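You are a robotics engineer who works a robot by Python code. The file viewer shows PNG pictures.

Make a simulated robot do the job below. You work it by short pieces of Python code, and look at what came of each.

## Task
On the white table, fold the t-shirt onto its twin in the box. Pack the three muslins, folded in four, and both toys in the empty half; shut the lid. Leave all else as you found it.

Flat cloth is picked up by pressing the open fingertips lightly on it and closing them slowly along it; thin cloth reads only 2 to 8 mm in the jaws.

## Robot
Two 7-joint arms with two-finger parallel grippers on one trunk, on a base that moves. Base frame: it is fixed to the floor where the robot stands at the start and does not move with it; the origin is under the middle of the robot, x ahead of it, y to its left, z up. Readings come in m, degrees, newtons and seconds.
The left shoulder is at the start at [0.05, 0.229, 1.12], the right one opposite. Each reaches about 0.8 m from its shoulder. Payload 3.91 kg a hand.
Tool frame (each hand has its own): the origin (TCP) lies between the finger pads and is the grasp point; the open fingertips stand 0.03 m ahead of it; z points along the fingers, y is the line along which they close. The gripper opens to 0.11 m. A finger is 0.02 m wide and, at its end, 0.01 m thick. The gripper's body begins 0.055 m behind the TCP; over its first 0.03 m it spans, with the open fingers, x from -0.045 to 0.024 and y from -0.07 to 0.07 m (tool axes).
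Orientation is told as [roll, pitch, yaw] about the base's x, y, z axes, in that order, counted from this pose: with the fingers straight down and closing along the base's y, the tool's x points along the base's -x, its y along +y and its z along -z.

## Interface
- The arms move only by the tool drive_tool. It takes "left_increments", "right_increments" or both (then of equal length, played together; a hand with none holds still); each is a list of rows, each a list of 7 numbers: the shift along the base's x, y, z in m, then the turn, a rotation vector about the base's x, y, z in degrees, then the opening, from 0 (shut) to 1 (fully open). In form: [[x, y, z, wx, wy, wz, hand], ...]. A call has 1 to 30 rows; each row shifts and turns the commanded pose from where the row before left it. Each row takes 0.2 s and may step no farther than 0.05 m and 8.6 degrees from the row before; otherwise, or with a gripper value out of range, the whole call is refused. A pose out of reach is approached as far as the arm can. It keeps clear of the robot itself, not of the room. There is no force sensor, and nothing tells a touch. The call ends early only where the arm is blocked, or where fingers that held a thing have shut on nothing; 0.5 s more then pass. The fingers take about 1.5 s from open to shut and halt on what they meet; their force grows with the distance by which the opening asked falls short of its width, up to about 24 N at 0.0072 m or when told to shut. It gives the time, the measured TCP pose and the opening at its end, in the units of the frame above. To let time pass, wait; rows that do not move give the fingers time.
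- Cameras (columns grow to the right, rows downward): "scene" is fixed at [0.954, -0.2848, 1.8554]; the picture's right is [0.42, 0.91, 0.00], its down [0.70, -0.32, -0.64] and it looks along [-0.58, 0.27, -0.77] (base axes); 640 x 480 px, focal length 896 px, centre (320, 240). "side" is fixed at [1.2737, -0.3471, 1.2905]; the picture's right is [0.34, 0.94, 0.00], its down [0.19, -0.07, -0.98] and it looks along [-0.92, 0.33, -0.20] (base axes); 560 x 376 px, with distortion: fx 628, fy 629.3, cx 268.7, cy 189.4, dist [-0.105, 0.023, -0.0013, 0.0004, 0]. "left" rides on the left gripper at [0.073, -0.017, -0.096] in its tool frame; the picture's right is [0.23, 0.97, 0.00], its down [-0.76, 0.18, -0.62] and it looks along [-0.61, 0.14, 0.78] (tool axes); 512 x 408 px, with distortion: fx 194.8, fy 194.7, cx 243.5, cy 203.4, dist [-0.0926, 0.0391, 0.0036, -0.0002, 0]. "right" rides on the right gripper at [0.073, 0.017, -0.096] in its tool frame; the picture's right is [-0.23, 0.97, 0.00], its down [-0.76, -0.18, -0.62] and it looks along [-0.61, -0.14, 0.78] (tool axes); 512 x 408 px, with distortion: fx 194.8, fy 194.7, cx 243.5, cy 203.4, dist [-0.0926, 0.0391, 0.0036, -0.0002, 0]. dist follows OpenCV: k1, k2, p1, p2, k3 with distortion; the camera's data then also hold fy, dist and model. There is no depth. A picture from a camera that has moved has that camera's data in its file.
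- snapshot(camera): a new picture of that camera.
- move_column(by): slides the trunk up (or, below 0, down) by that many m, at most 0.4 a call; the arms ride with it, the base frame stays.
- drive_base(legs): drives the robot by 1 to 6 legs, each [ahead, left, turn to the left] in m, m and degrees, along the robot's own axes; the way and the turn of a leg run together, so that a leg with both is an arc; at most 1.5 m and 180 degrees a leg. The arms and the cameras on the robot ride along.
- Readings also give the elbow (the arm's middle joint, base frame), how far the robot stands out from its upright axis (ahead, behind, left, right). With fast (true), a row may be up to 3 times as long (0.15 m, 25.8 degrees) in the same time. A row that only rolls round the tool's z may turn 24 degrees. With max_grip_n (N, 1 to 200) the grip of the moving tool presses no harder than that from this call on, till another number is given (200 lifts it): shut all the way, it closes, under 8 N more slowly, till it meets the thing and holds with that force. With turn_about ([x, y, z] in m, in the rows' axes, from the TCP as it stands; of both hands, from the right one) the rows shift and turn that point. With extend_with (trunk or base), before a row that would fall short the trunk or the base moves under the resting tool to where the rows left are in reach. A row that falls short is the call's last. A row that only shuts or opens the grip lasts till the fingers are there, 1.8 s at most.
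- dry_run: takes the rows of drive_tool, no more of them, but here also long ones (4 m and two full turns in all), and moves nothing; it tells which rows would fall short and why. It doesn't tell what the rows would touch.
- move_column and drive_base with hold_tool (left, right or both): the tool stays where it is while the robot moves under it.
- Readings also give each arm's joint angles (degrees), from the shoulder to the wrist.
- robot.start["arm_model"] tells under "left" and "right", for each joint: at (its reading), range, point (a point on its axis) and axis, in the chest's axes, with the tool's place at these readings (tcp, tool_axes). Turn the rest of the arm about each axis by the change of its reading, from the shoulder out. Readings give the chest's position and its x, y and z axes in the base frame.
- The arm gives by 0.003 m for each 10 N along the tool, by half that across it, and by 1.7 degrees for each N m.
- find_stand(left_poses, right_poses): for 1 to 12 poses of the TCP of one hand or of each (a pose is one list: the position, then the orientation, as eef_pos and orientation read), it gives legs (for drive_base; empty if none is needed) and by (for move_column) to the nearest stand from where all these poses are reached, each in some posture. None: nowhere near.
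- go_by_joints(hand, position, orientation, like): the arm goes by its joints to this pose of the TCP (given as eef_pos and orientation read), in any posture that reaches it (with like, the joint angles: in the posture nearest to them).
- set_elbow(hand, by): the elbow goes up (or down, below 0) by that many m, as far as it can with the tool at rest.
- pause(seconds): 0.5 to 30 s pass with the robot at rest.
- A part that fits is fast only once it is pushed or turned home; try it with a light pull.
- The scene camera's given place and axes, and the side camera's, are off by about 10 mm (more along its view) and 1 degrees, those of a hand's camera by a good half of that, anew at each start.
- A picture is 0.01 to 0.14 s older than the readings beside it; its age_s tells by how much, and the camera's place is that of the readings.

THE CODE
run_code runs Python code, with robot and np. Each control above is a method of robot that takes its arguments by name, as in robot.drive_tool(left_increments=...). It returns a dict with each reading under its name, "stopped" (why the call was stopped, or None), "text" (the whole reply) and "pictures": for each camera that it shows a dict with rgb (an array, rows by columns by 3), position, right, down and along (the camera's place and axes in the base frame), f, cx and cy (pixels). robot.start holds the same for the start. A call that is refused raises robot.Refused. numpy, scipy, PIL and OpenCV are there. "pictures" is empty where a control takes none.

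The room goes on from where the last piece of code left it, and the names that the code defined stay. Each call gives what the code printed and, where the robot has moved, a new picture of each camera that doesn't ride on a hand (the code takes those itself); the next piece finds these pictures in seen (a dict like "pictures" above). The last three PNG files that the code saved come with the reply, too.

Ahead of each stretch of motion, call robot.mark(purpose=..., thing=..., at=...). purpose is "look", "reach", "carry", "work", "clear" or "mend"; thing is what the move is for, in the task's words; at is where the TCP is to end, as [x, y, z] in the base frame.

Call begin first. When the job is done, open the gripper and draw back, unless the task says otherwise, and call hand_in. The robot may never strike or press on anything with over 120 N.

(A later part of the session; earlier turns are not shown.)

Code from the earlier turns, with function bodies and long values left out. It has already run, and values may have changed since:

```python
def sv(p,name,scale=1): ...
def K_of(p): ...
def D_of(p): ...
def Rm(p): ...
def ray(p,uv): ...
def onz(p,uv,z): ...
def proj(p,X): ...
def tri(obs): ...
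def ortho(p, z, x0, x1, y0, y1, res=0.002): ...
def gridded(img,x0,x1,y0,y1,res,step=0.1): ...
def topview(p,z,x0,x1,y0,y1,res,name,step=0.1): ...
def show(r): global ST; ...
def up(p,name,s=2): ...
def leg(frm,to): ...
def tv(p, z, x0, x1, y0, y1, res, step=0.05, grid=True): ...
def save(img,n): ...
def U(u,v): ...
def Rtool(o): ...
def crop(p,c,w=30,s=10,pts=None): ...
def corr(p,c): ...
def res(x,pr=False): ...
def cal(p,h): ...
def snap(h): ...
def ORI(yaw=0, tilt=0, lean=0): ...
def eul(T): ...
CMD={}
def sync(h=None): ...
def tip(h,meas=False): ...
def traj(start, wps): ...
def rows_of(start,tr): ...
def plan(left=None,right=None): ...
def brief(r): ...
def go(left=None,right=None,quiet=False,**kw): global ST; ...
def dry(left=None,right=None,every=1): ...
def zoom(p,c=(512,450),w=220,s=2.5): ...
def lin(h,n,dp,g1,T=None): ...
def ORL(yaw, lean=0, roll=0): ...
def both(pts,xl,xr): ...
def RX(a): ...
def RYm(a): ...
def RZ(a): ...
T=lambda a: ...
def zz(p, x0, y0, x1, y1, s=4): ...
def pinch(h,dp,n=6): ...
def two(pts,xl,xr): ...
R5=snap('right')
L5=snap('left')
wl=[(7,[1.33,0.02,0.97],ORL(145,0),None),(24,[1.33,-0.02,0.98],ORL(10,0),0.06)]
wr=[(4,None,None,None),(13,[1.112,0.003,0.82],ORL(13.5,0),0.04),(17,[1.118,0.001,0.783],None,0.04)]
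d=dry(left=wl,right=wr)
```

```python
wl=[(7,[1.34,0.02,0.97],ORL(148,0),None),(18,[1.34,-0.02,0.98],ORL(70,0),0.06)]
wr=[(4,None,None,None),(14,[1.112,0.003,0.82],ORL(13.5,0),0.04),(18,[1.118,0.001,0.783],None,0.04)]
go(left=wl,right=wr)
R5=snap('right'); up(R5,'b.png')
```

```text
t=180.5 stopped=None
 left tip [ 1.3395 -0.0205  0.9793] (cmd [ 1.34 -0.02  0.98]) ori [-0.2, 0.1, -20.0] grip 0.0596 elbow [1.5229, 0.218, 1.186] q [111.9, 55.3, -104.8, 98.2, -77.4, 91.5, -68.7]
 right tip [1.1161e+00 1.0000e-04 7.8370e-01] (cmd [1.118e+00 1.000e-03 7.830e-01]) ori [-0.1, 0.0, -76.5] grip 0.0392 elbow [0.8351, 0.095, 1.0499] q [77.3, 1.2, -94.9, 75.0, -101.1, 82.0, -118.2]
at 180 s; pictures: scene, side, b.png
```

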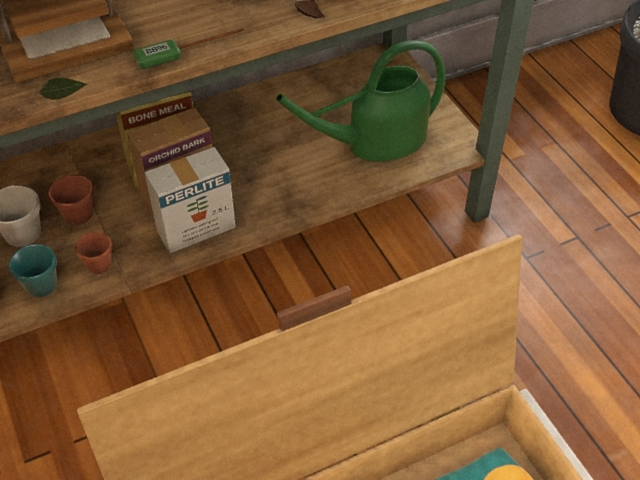

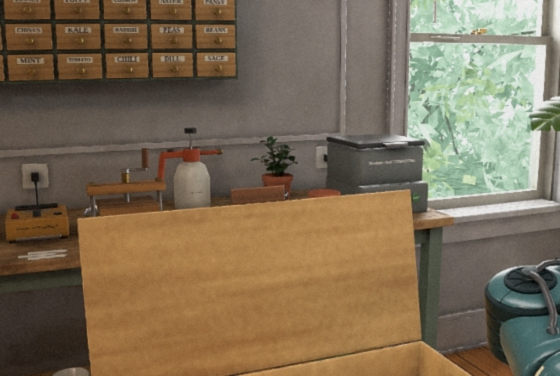

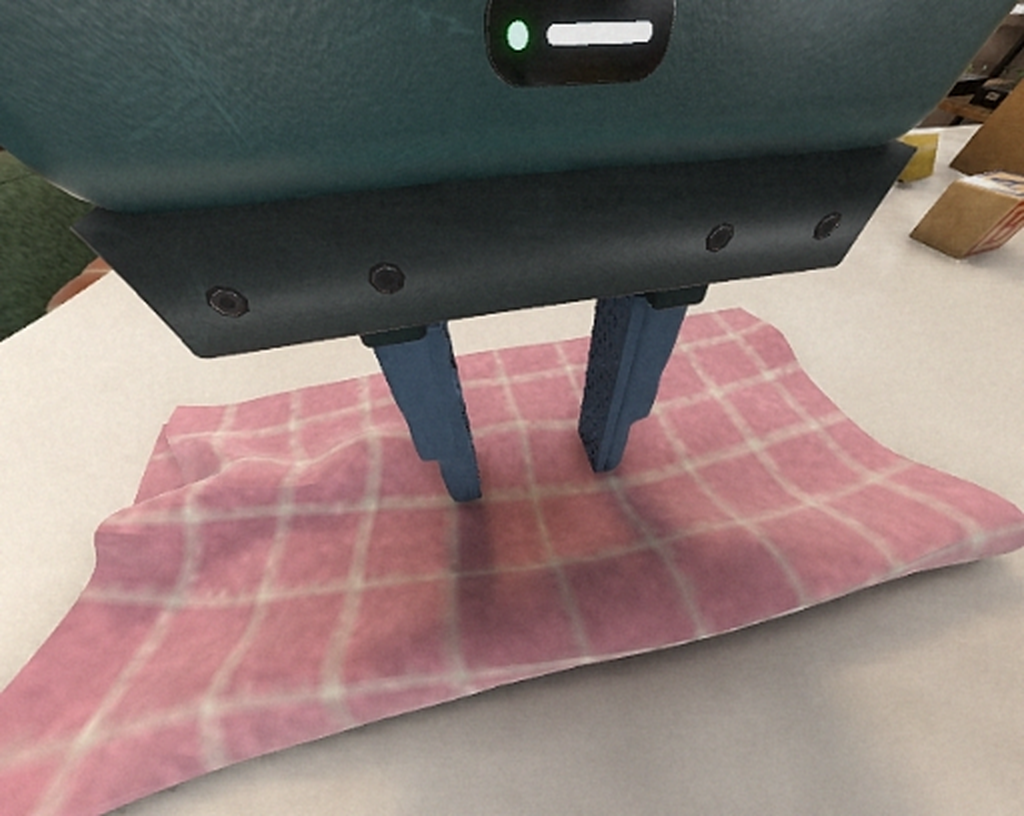

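```python
robot.mark(purpose='work',thing='fold the pink muslin in four',at=[1.118,0.0,0.97])
p=tip('right')
wr=[(1,p+[0,0,-0.002],None,0.039)]+[(1+i,p+[0,0,-0.002+0.00012*i],None,0.039*(1-i/8)) for i in range(1,9)]+[(10,p+[0,0,-0.0005],None,0)]
go(right=wr)
R5=snap('right'); up(R5,'b.png')
```

```text
t=183.2 stopped=None
 left tip [ 1.3393 -0.0203  0.9794] (cmd [ 1.34 -0.02  0.98]) ori [-0.2, 0.0, -19.8] grip 0.0596 elbow [1.5232, 0.218, 1.1869] q [111.9, 55.3, -104.8, 98.2, -77.4, 91.4, -68.5]
 right tip [1.1165e+00 1.0000e-04 7.8370e-01] (cmd [1.118e+00 1.000e-03 7.825e-01]) ori [0.2, -0.1, -76.4] grip 0.0020 elbow [0.834, 0.0949, 1.05] q [77.3, 1.3, -94.8, 75.1, -101.1, 81.7, -118.4]
at 183 s; pictures: scene, side, b.png
```

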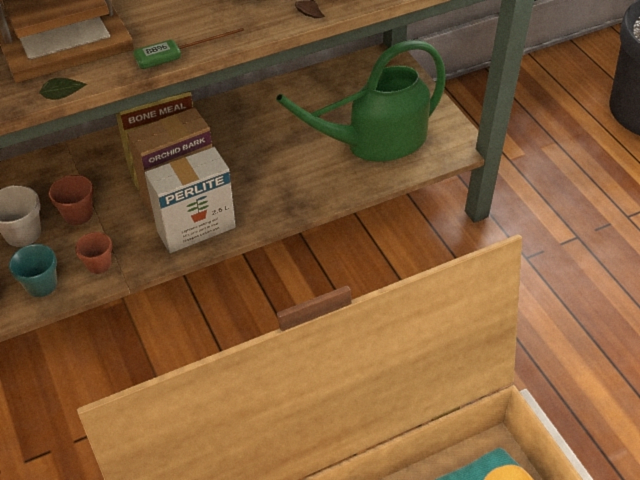

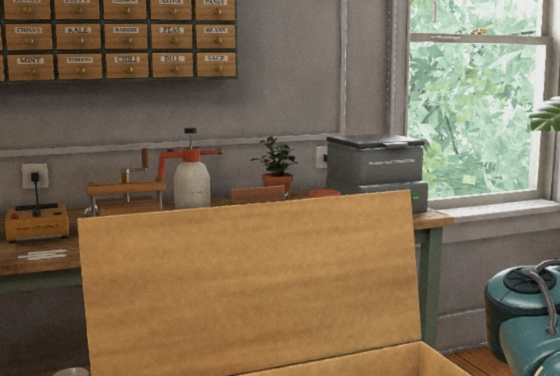

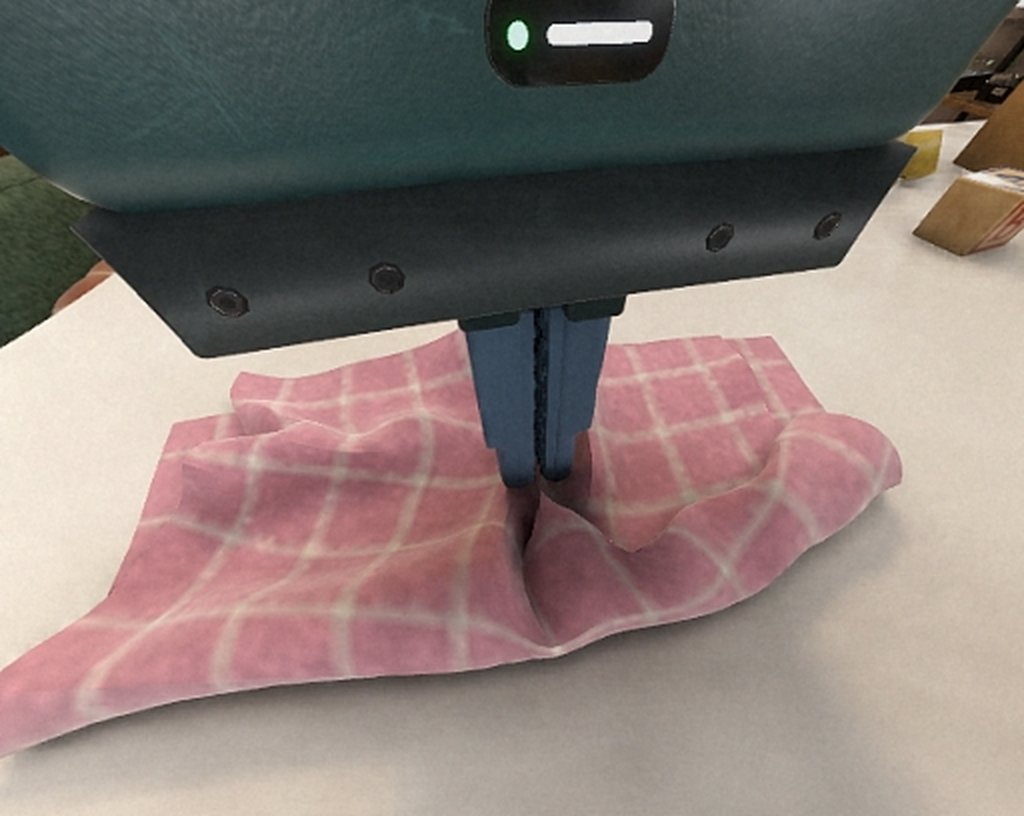

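```python
robot.mark(purpose='mend',thing="the pink muslin's top layer",at=[1.118,0.0,0.9])
wr=[(i,p+[0,0,-0.0005-0.0001*i],None,0.006+0.036*i/7) for i in range(1,8)]+[(9,p+[0,0,0.015],None,0.042),(14,[1.09,0.04,0.92],None,0.06)]
go(right=wr)
R5=snap('right'); L5=snap('left'); up(R5,'b.png')
save(tv(R5,0.783,0.92,1.32,-0.14,0.16,0.0005,0.02),'c.png')
```

```text
t=188.1 stopped=None
 left tip [ 1.3393 -0.0204  0.9793] (cmd [ 1.34 -0.02  0.98]) ori [-0.2, 0.0, -19.8] grip 0.0596 elbow [1.5232, 0.218, 1.1869] q [111.9, 55.3, -104.8, 98.2, -77.4, 91.5, -68.5]
 right tip [1.0881 0.0397 0.9208] (cmd [1.09 0.04 0.92]) ori [-0.2, -0.2, -76.3] grip 0.0600 elbow [0.793, 0.0879, 1.1189] q [89.6, 9.0, -85.7, 93.7, -90.4, 94.4, -108.9]
at 188 s; pictures: scene, side, b.png, c.png
```

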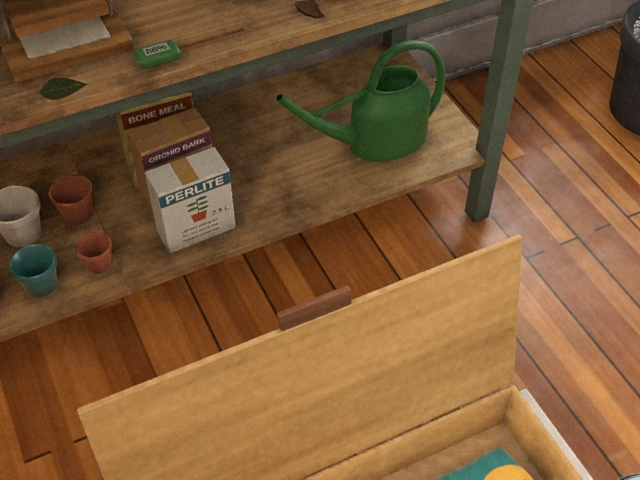

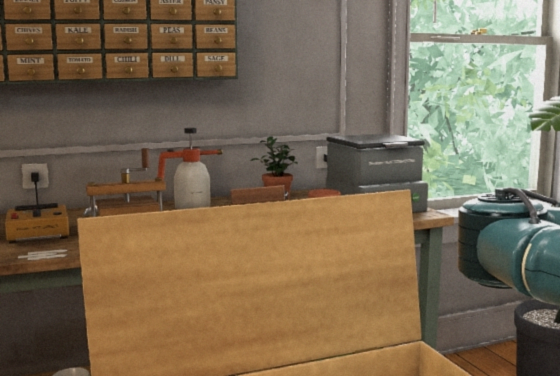

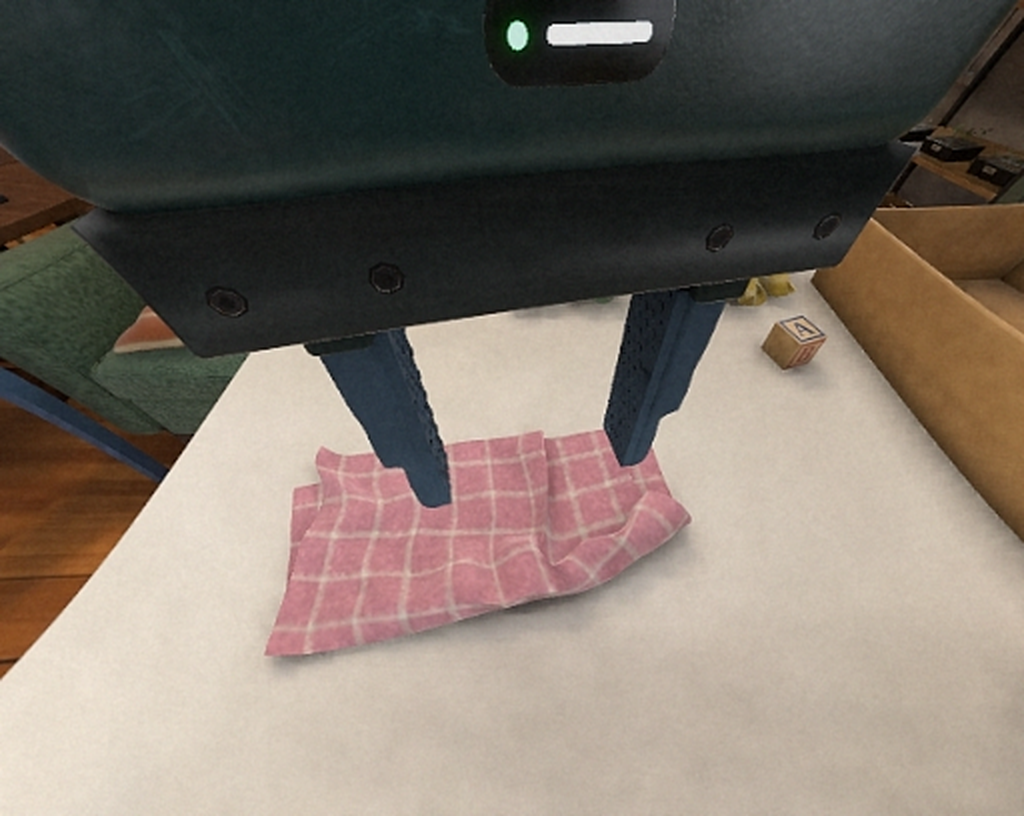

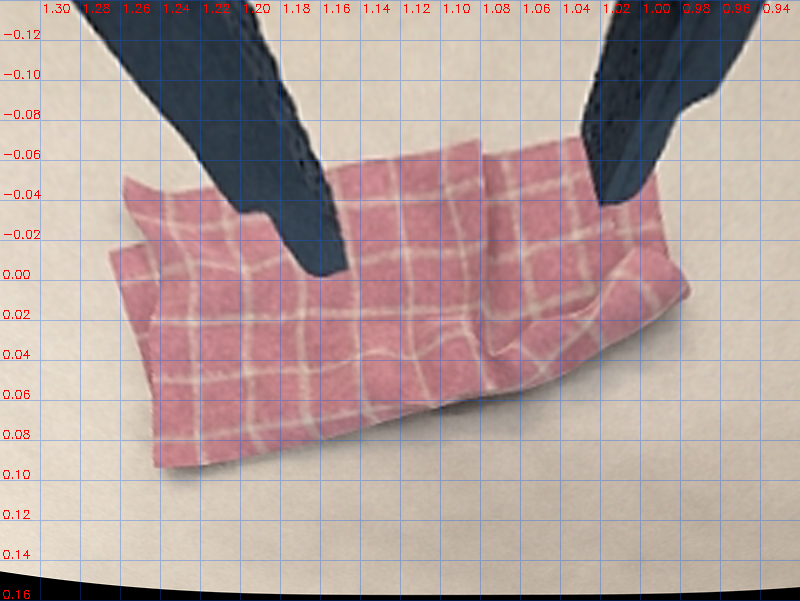

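```python
robot.mark(purpose='mend',thing="the pink muslin's top corners",at=[1.035,-0.06,0.81])
wl=[(16,[1.243,-0.032,0.825],ORL(-35,0),0.026)]
wr=[(12,[1.03,-0.055,0.825],ORL(40,0),0.026)]
d=dry(left=wl,right=wr)
d2=dry(left=[(10,[1.40,0.0,0.88],ORI(0,35),0.05),(20,[1.42,0.0,0.79],ORI(0,70),0.05),(22,[1.383,0.0,0.779],ORI(0,70),0.05),(26,[1.35,0.0,0.86],ORI(0,45),0),(30,[1.265,0.0,0.895],ORI(0,10),0),(34,[1.18,0.0,0.86],ORI(0,-20),0),(38,[1.15,0.0,0.795],ORI(0,-40),0),(42,[1.11,0.0,0.84],ORI(0,-40),0)])
if 'every row' in d['text']:
    go(left=wl,right=wr)
    R5=snap('right'); L5=snap('left'); save(np.hstack([zoom(L5,s=3),zoom(R5,s=3)]),'a.png')
    save(np.hstack([tv(L5,0.782,1.16,1.32,-0.11,0.05,0.0003,0.02),tv(R5,0.783,0.95,1.11,-0.13,0.03,0.0003,0.02)]),'c.png')
```

```text
rows 16 every 1 every row is in reach
rows 42 every 2 left hand would fall short: row 7, 8, 9, 10, 11, 12, 17, 18, 19, 20, 21 (row 7: joint 7 at its end (1 is at the shoulder); short by 0.025 m and 8.0 degrees; no clear posture reaches the last pose from here; it does with the base 0.1 m ahead and 0.0 to the left and the trunk moved by 0.15; with extend_with the robot looks for a place from which the rows are in reach)
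t=191.8 stopped=None
 left tip [ 1.2418 -0.0326  0.8244] (cmd [ 1.243 -0.032  0.825]) ori [0.0, 0.1, -125.0] grip 0.0256 elbow [1.466, 0.1499, 1.1259] q [92.8, 40.5, -107.4, 95.8, -89.4, 74.3, -160.2]
 right tip [ 1.0281 -0.0558  0.8253] (cmd [ 1.03  -0.055  0.825]) ori [-0.1, 0.0, -50.0] grip 0.0260 elbow [0.7692, 0.094, 1.0759] q [81.9, 13.3, -91.9, 76.6, -96.9, 84.6, -156.2]
at 192 s; pictures: scene, side, a.png, c.png
```

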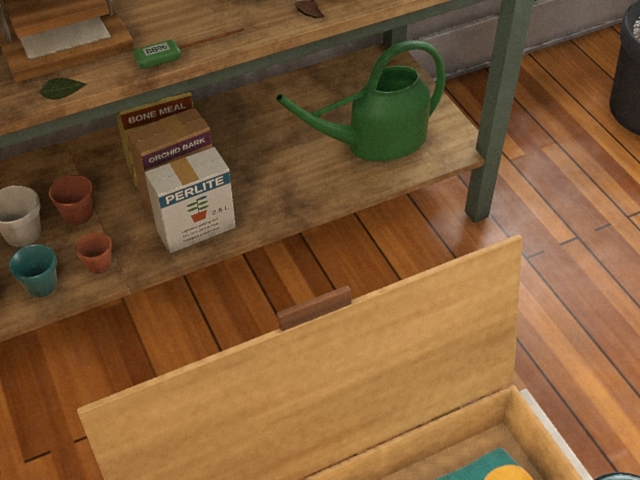

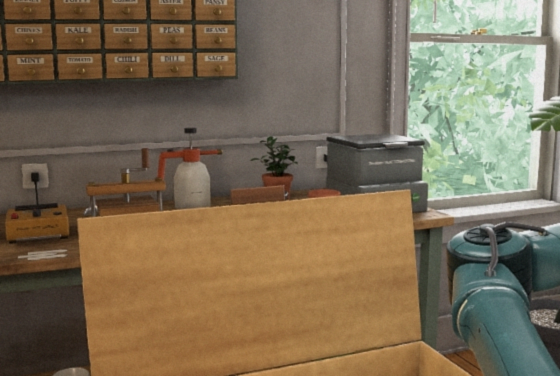

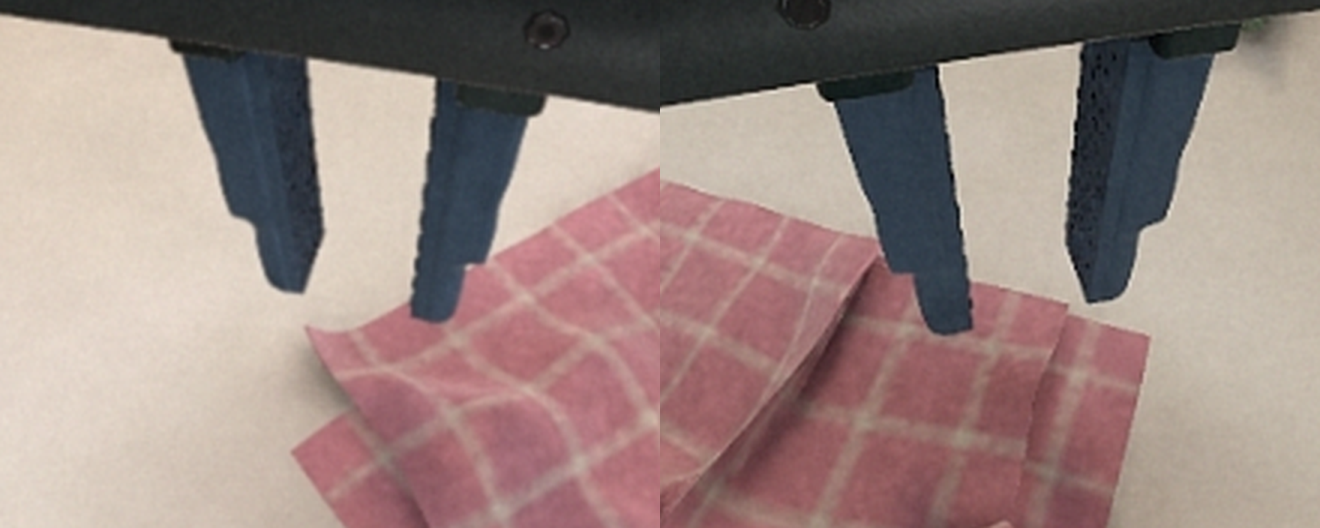

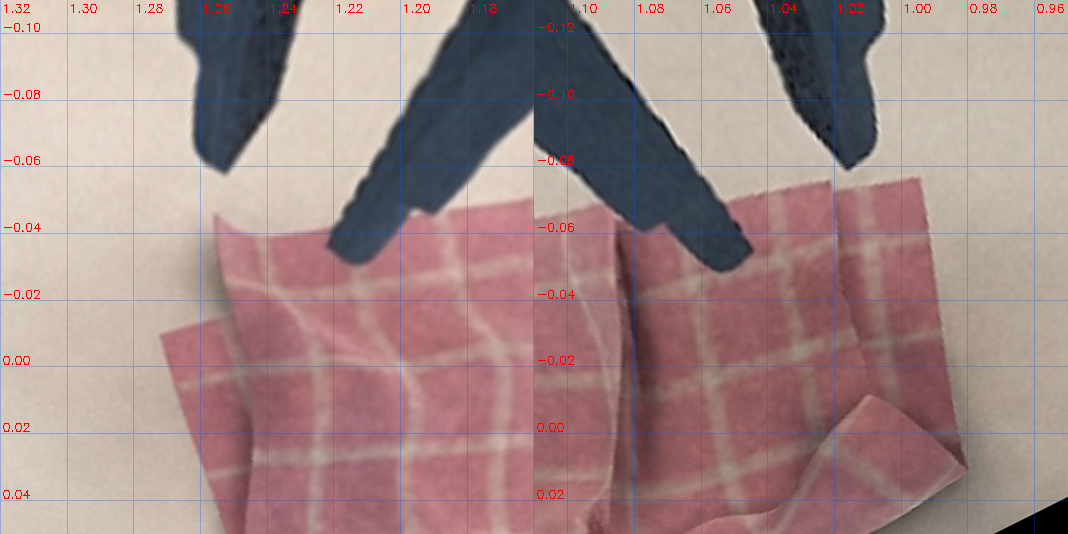

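```python
go(left=[(5,[1.249,-0.035,0.7772],None,0.036)],right=[(5,[1.037,-0.0535,0.7822],ORL(45,0),0.025)])
R5=snap('right'); L5=snap('left'); a=np.hstack([zoom(L5,s=3),zoom(R5,s=3)])
save(a,'a.png')
```

```text
t=194.2 stopped=None
 left tip [ 1.2475 -0.0363  0.7788] (cmd [ 1.249  -0.035   0.7772]) ori [-0.1, 0.0, -125.1] grip 0.0368 elbow [1.4601, 0.146, 1.107] q [88.7, 39.2, -110.3, 92.1, -91.8, 68.8, -161.8]
 right tip [ 1.0352 -0.0545  0.7843] (cmd [ 1.037  -0.0535  0.7822]) ori [-0.1, 0.0, -45.2] grip 0.0232 elbow [0.7799, 0.0949, 1.057] q [78.6, 11.2, -94.7, 73.3, -98.9, 80.3, -161.5]
at 194 s; pictures: scene, side, a.png
```

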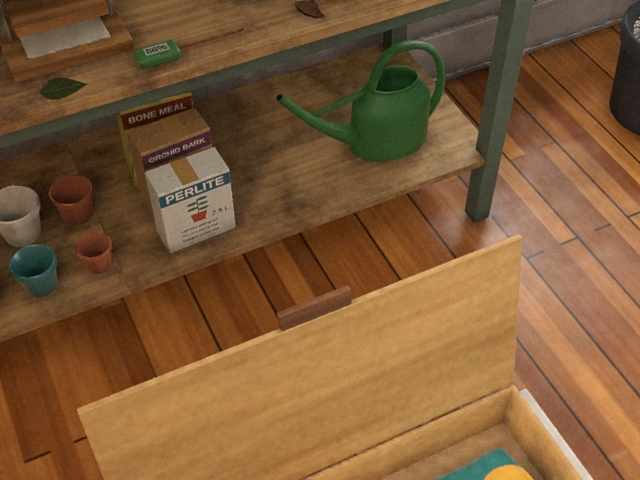

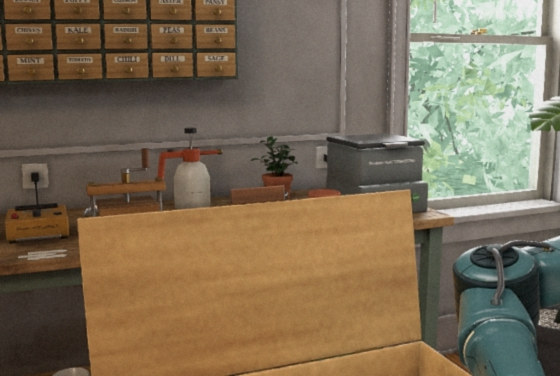

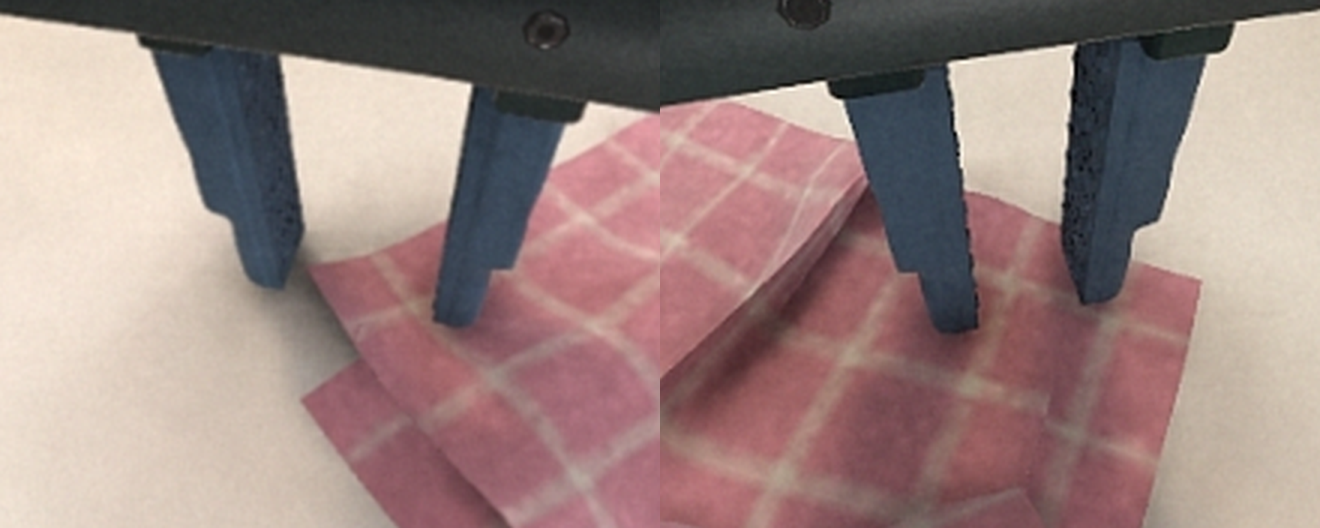

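```python
CMD['right']=(CMD['right'][0],CMD['right'][1],0.023)
r=go(left=pinch('left',[-0.014,0.0097,0.0004]),right=pinch('right',[0.0075,0.0075,0.0005]))
if min(r['left_grip_width'],r['right_grip_width'])>0.0005:
    go(left=[(5,tip('left')+[0.004,0.008,0.05],None,None)],right=[(5,tip('right')+[-0.004,0.008,0.05],None,None)])
R5=snap('right'); L5=snap('left'); up(L5,'a.png');up(R5,'b.png')
```

```text
t=196.0 stopped=None
 left tip [ 1.2339 -0.0264  0.779 ] (cmd [ 1.235  -0.0253  0.7779]) ori [0.1, 0.1, -125.1] grip 0.0016 elbow [1.456, 0.1432, 1.1072] q [88.8, 38.3, -110.4, 94.4, -92.8, 69.1, -158.4]
 right tip [ 1.0421 -0.0466  0.7844] (cmd [ 1.0445 -0.046   0.783 ]) ori [-0.2, -0.2, -45.0] grip 0.0016 elbow [0.7819, 0.0949, 1.057] q [78.6, 11.0, -94.9, 75.0, -99.4, 80.3, -159.5]
t=197.5 stopped=None
 left tip [ 1.2375 -0.0178  0.8281] (cmd [ 1.239  -0.0173  0.8279]) ori [0.0, 0.1, -125.2] grip 0.0016 elbow [1.47, 0.1539, 1.1299] q [93.7, 41.5, -108.0, 99.6, -89.8, 74.3, -157.6]
 right tip [ 1.0381 -0.038   0.8342] (cmd [ 1.0405 -0.038   0.833 ]) ori [-0.1, -0.2, -45.0] grip 0.0016 elbow [0.7681, 0.093, 1.0819] q [83.1, 13.5, -92.3, 81.0, -96.2, 84.9, -157.0]
at 197 s; pictures: scene, side, a.png, b.png
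```

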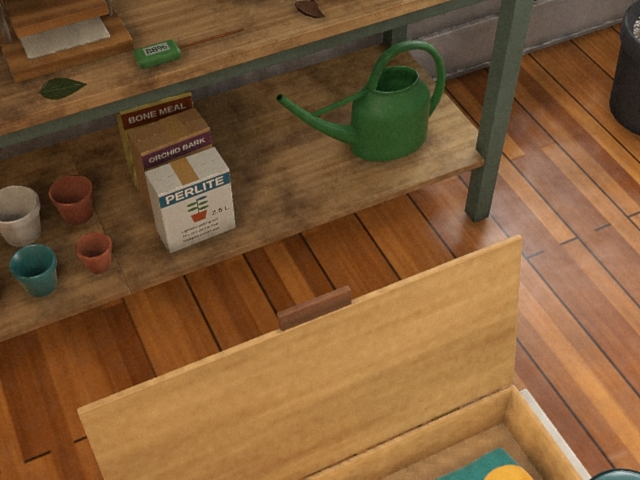

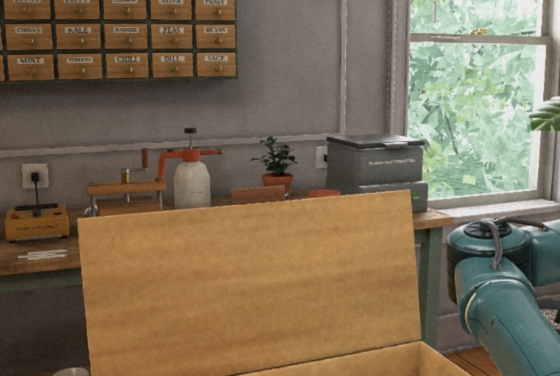

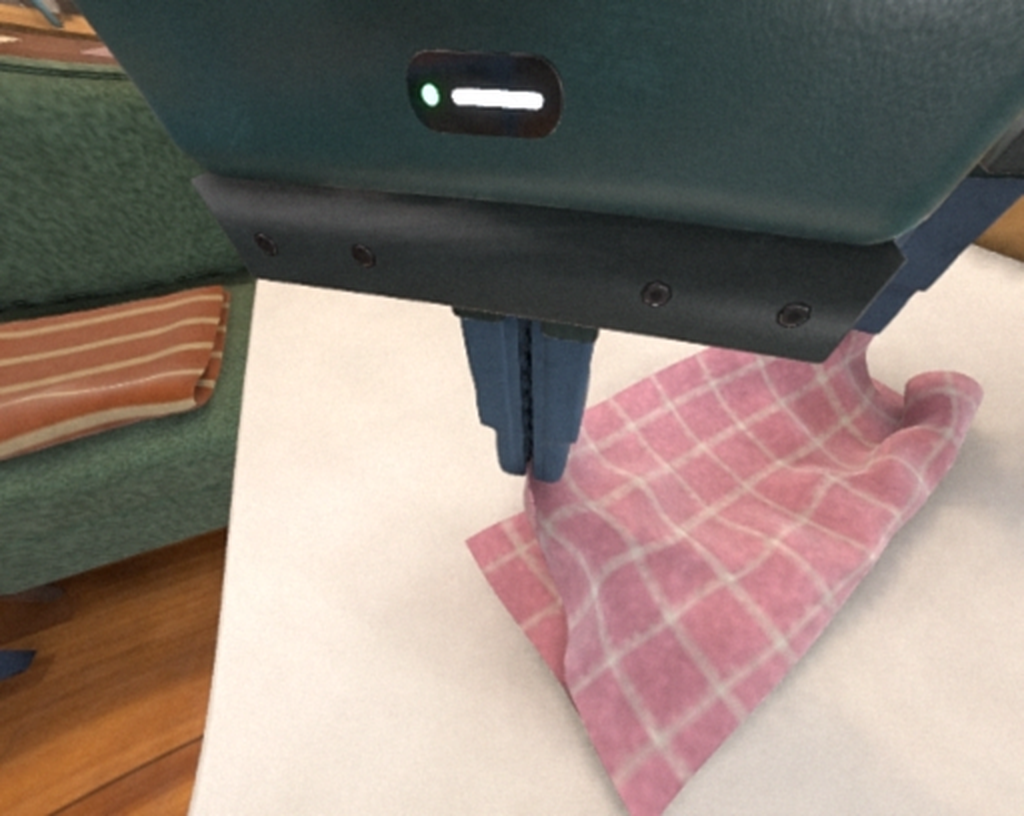

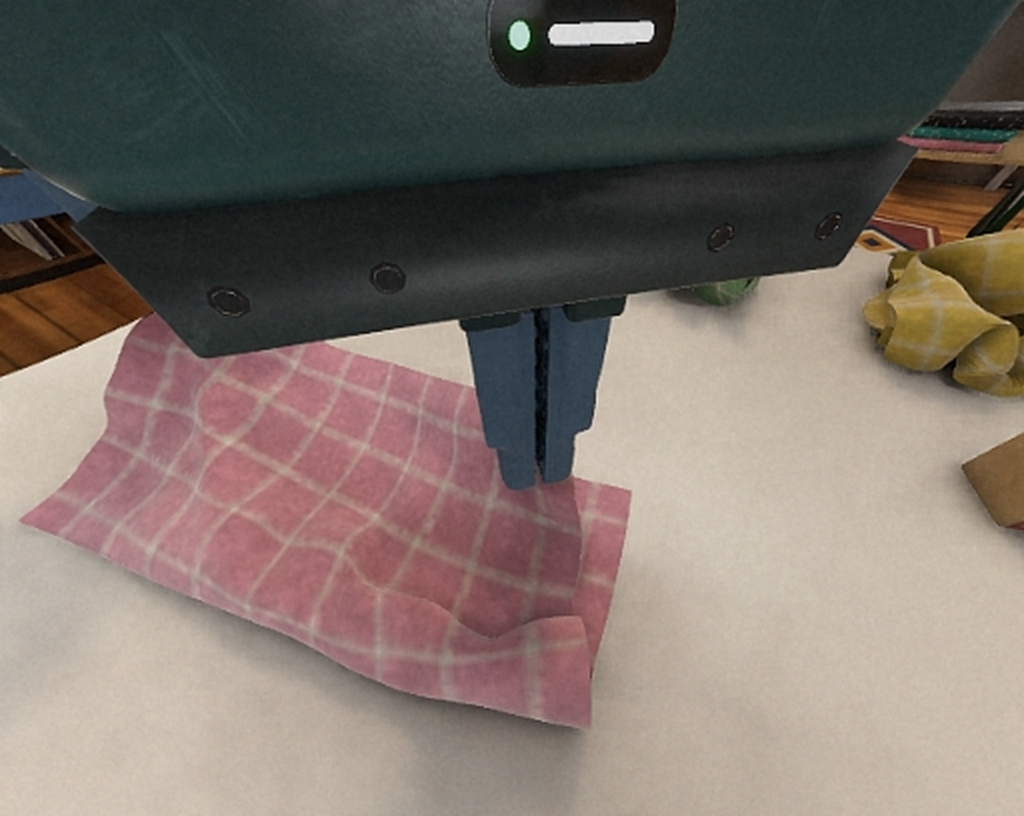

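```python
robot.mark(purpose='work',thing='spread the pink muslin',at=[1.158,-0.13,0.845])
XL,XR=1.382,1.158
wl=[(7,[1.28,0.03,0.98],ORL(-30,5),None),(15,[XL,0.15,1.06],ORL(-25,8),None)]
wr=[(7,[1.066,0.02,0.984],ORL(42,5),None),(15,[XR,0.15,1.064],ORL(40,8),None)]
def later(w,k): return [(t+k,p,T,g) for t,p,T,g in w]
l2,r2=two([(2,0.155,1.04,ORL(-25,8),ORL(40,8),None),(6,0.10,0.995,ORL(-22,8),ORL(40,10),None),(11,0.0,0.91,ORL(-15,8),ORL(38,14),None),(17,-0.12,0.82,ORL(-8,10),ORL(36,20),None)],XL,XR)
l3,r3=two([(4,-0.09,0.86,ORL(-12,10),ORL(36,18),None),(9,-0.005,0.89,ORL(-20,12),ORL(36,15),None),(14,0.08,0.85,ORL(-25,20),ORL(30,22),None),(18,0.11,0.795,ORL(-25,30),ORL(25,30),None)],XL,XR)
d=dry(left=wl+later(l2,15)+later(l3,32),right=wr+later(r2,15)+later(r3,32))
if 'every row' in d['text']:
    go(left=wl,right=wr)
    R5=snap('right'); L5=snap('left'); up(L5,'a.png');up(R5,'b.png')
```

```text
rows 50 every 2 every row is in reach
t=200.9 stopped=None
 left tip [1.3809 0.1503 1.0602] (cmd [1.382 0.15  1.06 ]) ori [-0.2, -7.8, -115.1] grip 0.0016 elbow [1.5871, 0.364, 1.1429] q [123.7, 85.9, -88.0, 129.7, -66.8, 107.9, -156.6]
 right tip [1.1564 0.1507 1.0649] (cmd [1.158 0.15  1.064]) ori [0.0, -8.1, -49.7] grip 0.0016 elbow [0.8509, 0.1038, 1.2171] q [107.3, -2.0, -73.6, 100.9, -77.3, 98.2, -113.9]
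at 201 s; pictures: scene, side, a.png, b.png
```

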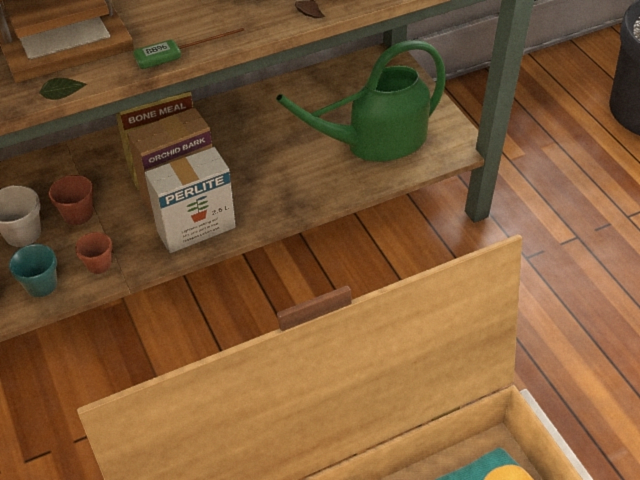

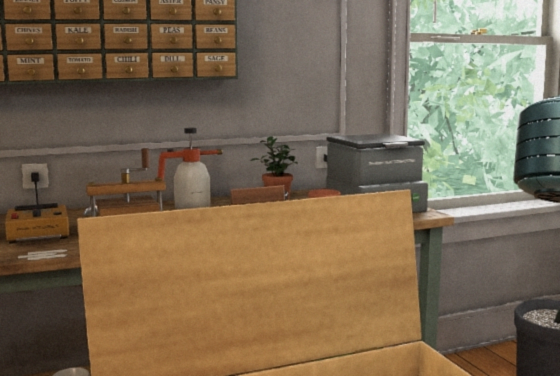

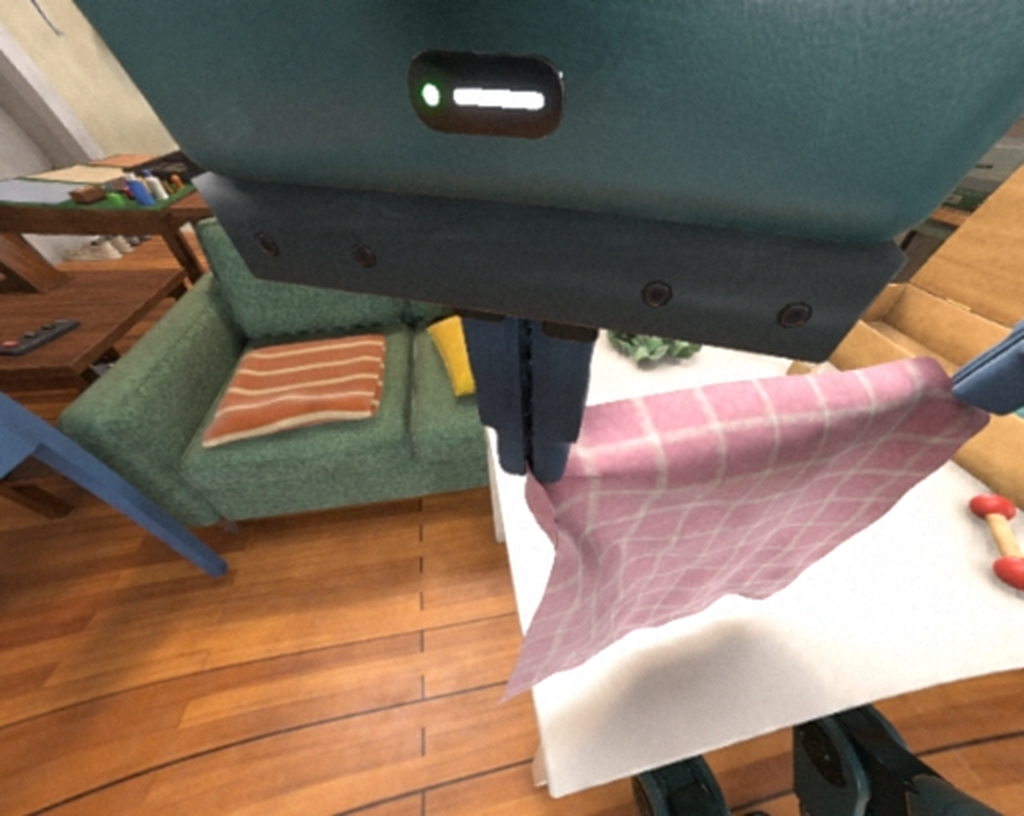

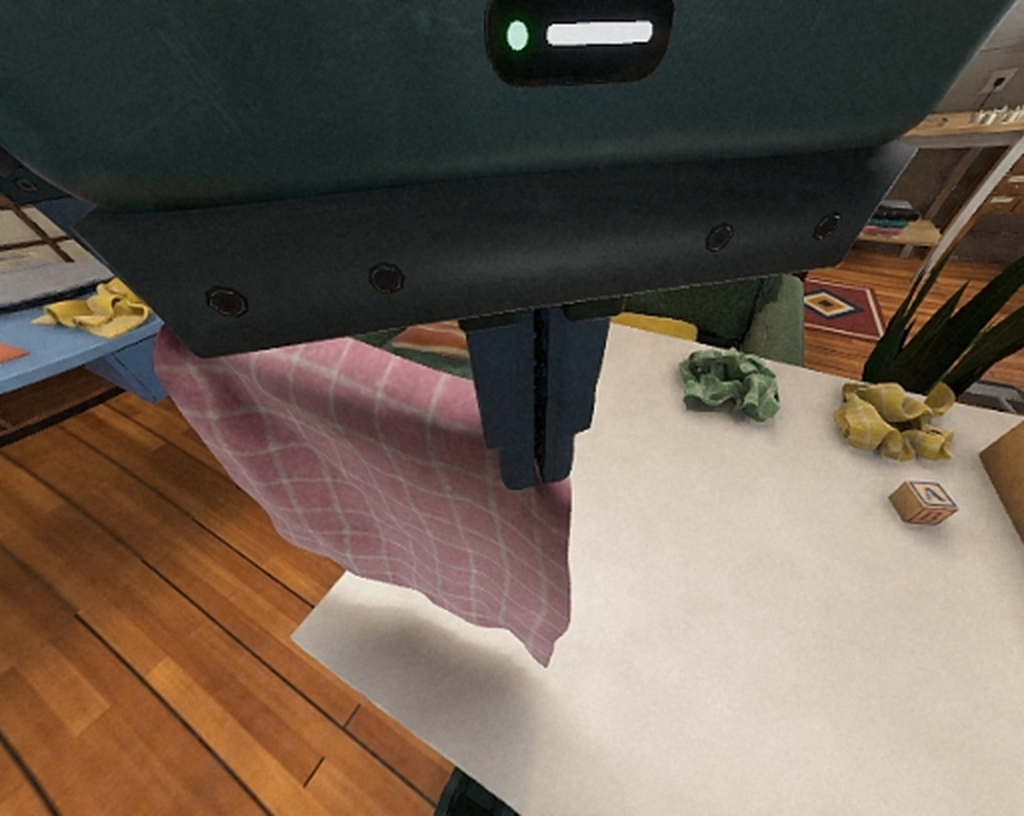

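```python
print(tri([(L5,U(507,698)),(R5,U(280,535))]),tri([(L5,U(770,597)),(R5,U(547,666))]))
XL,XR=1.383,1.156
l2,r2=two([(2,0.15,1.037,ORL(-25,8),ORL(40,8),None),(6,0.095,0.99,ORL(-22,8),ORL(40,10),None),(11,0.0,0.905,ORL(-15,8),ORL(38,14),None),(17,-0.12,0.82,ORL(-8,10),ORL(36,20),None)],XL,XR)
go(left=l2,right=r2)
robot.mark(purpose='work',thing='fold the pink muslin in half',at=[1.156,0.1,0.82])
l3,r3=two([(4,-0.09,0.86,ORL(-12,10),ORL(36,18),None),(9,-0.005,0.885,ORL(-20,8),ORL(36,10),None)],XL,XR)
go(left=l3,right=r3)
R5=snap('right'); L5=snap('left'); up(L5,'a.png');up(R5,'b.png')
save(np.hstack([tv(L5,0.781,1.06,1.46,-0.1,0.26,0.0006,0.02),tv(R5,0.781,1.06,1.46,-0.1,0.26,0.0006,0.02)]),'c.png')
```

```text
(array([1.40162667, 0.19256967, 0.86074224]), [2.8, 2.1]) (array([1.14520055, 0.16313192, 0.81305866]), [1.0, 1.2])
t=206.7 stopped=None
 left tip [ 1.3815 -0.1203  0.8182] (cmd [ 1.383 -0.12   0.818]) ori [0.2, -10.1, -98.3] grip 0.0016 elbow [1.502, 0.1819, 1.122] q [92.6, 49.3, -110.0, 78.2, -88.4, 63.3, -159.1]
 right tip [ 1.1538 -0.12    0.8227] (cmd [ 1.156 -0.12   0.822]) ori [0.0, -19.8, -53.7] grip 0.0016 elbow [0.8531, 0.0919, 1.0721] q [81.5, -2.3, -94.5, 60.1, -105.1, 64.7, -150.3]
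t=209.1 stopped=None
 left tip [ 1.3817 -0.0056  0.8836] (cmd [ 1.383 -0.005  0.883]) ori [0.0, -8.0, -109.9] grip 0.0016 elbow [1.5609, 0.2689, 1.1399] q [102.0, 68.6, -107.8, 107.8, -90.4, 74.8, -161.1]
 right tip [ 1.1542 -0.0053  0.888 ] (cmd [ 1.156 -0.005  0.887]) ori [0.0, -10.2, -54.1] grip 0.0016 elbow [0.837, 0.0869, 1.115] q [89.4, 0.8, -91.9, 82.9, -97.8, 80.9, -133.0]
at 209 s; pictures: scene, side, a.png, b.png, c.png
```

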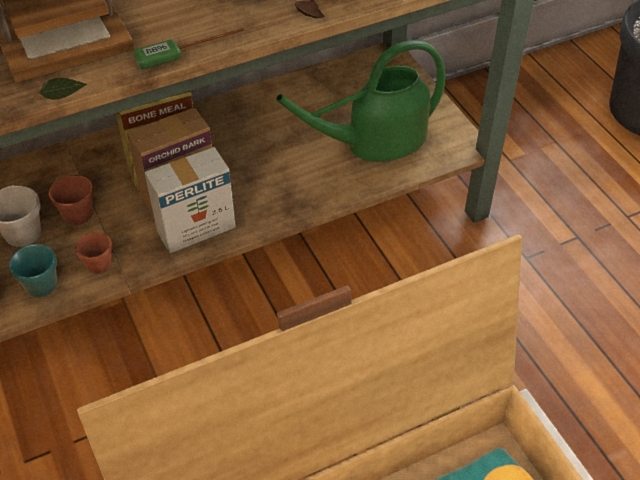

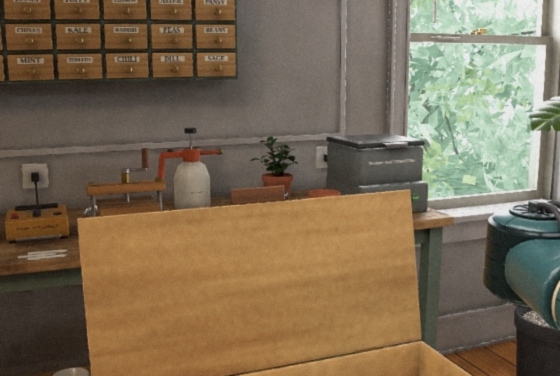

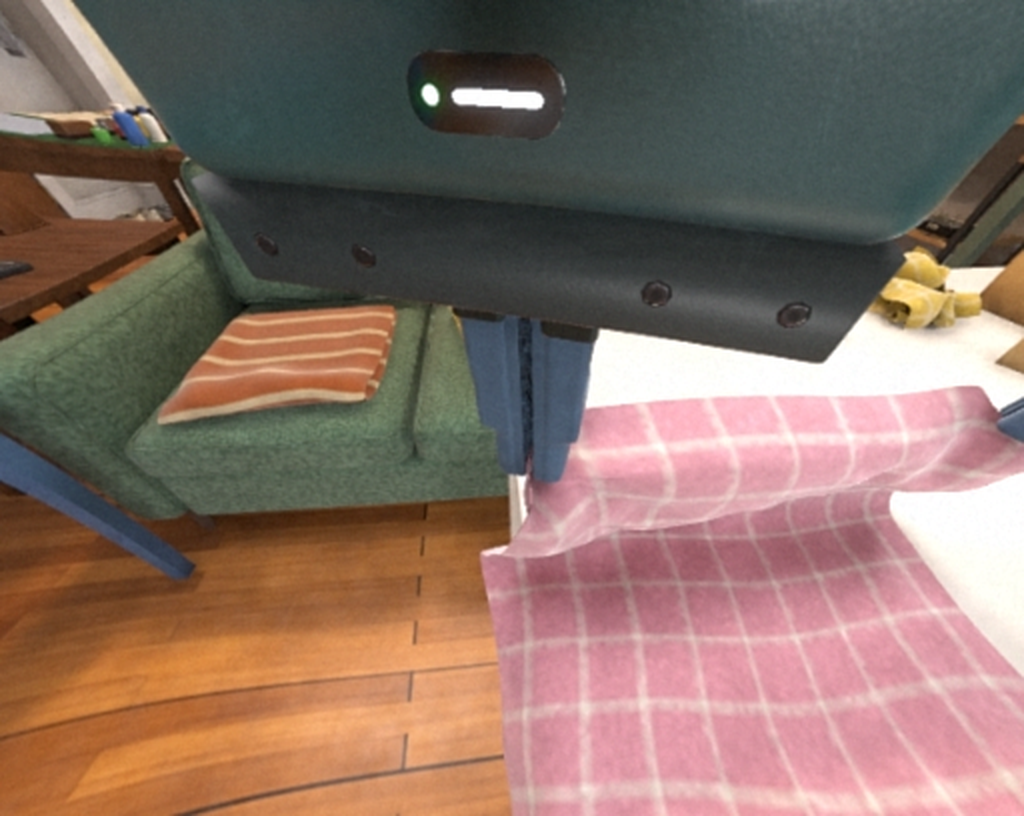

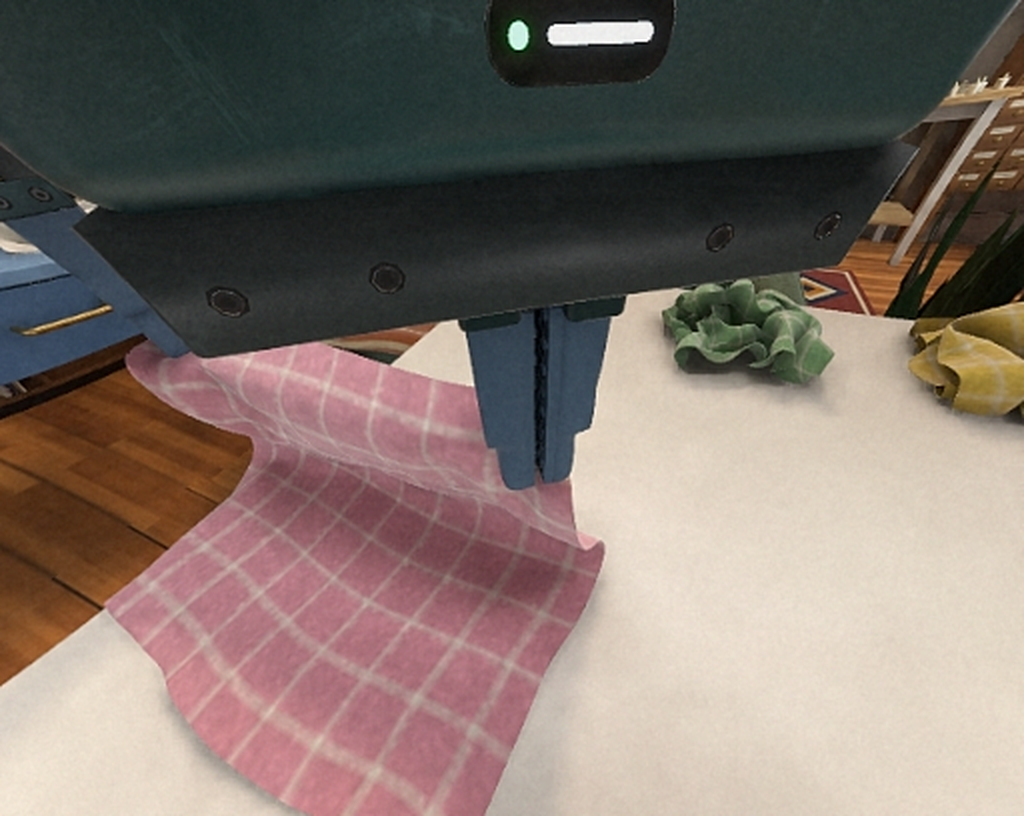

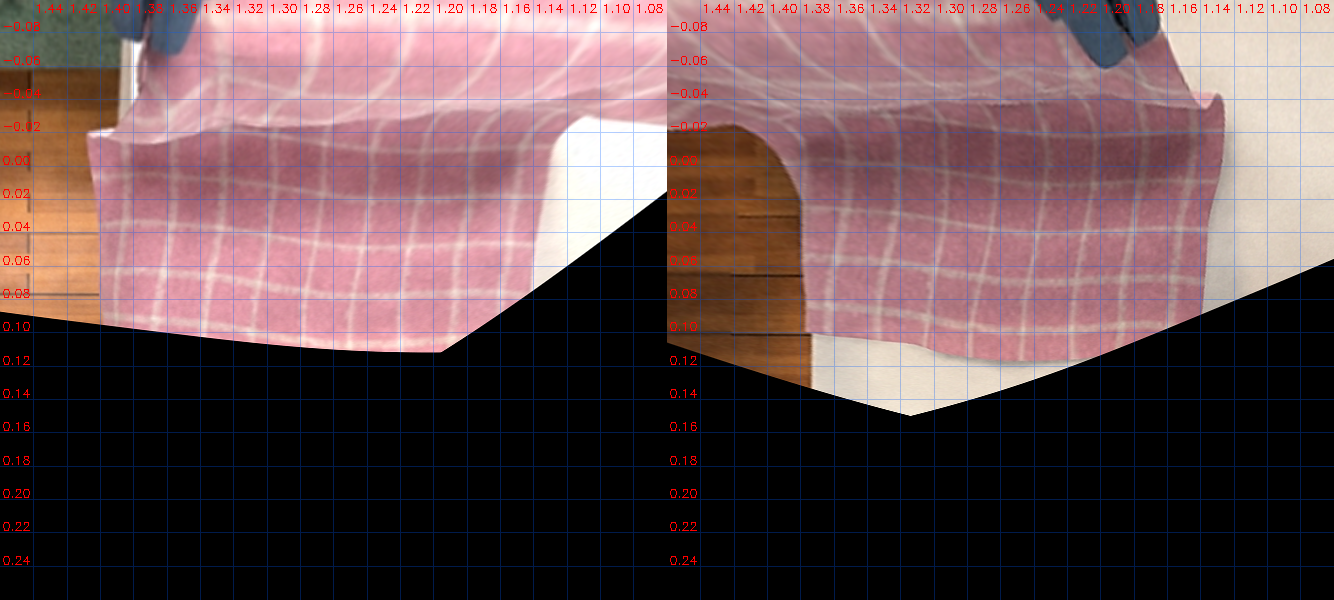

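```python
wl=[(5,[1.383,0.055,0.86],ORL(10,4,8),None),(11,[1.383,0.082,0.797],ORL(35,0,22),None)]
wr=[(5,[1.158,0.058,0.864],ORL(0,5,-8),None),(11,[1.159,0.088,0.802],ORL(-35,0,-22),None)]
d=dry(left=wl,right=wr)
if 'every row' in d['text']:
    go(left=wl,right=wr)
    R5=snap('right'); L5=snap('left'); up(L5,'a.png');up(R5,'b.png')
    save(np.hstack([tv(L5,0.781,1.26,1.46,-0.06,0.18,0.0004,0.02),tv(R5,0.781,1.08,1.28,-0.06,0.18,0.0004,0.02)]),'c.png')
```

```text
rows 11 every 1 every row is in reach
t=211.8 stopped=None
 left tip [1.3801 0.0822 0.7979] (cmd [1.383 0.082 0.797]) ori [-22.3, 0.0, -54.9] grip 0.0016 elbow [1.588, 0.3719, 1.113] q [89.3, 88.4, -113.8, 120.2, -92.5, 48.5, -116.4]
 right tip [1.1586 0.0884 0.803 ] (cmd [1.159 0.088 0.802]) ori [22.3, 0.2, -125.0] grip 0.0020 elbow [0.792, 0.1018, 1.0288] q [73.0, 9.1, -96.2, 107.7, -125.0, 71.3, -41.7]
at 212 s; pictures: scene, side, a.png, b.png, c.png
```

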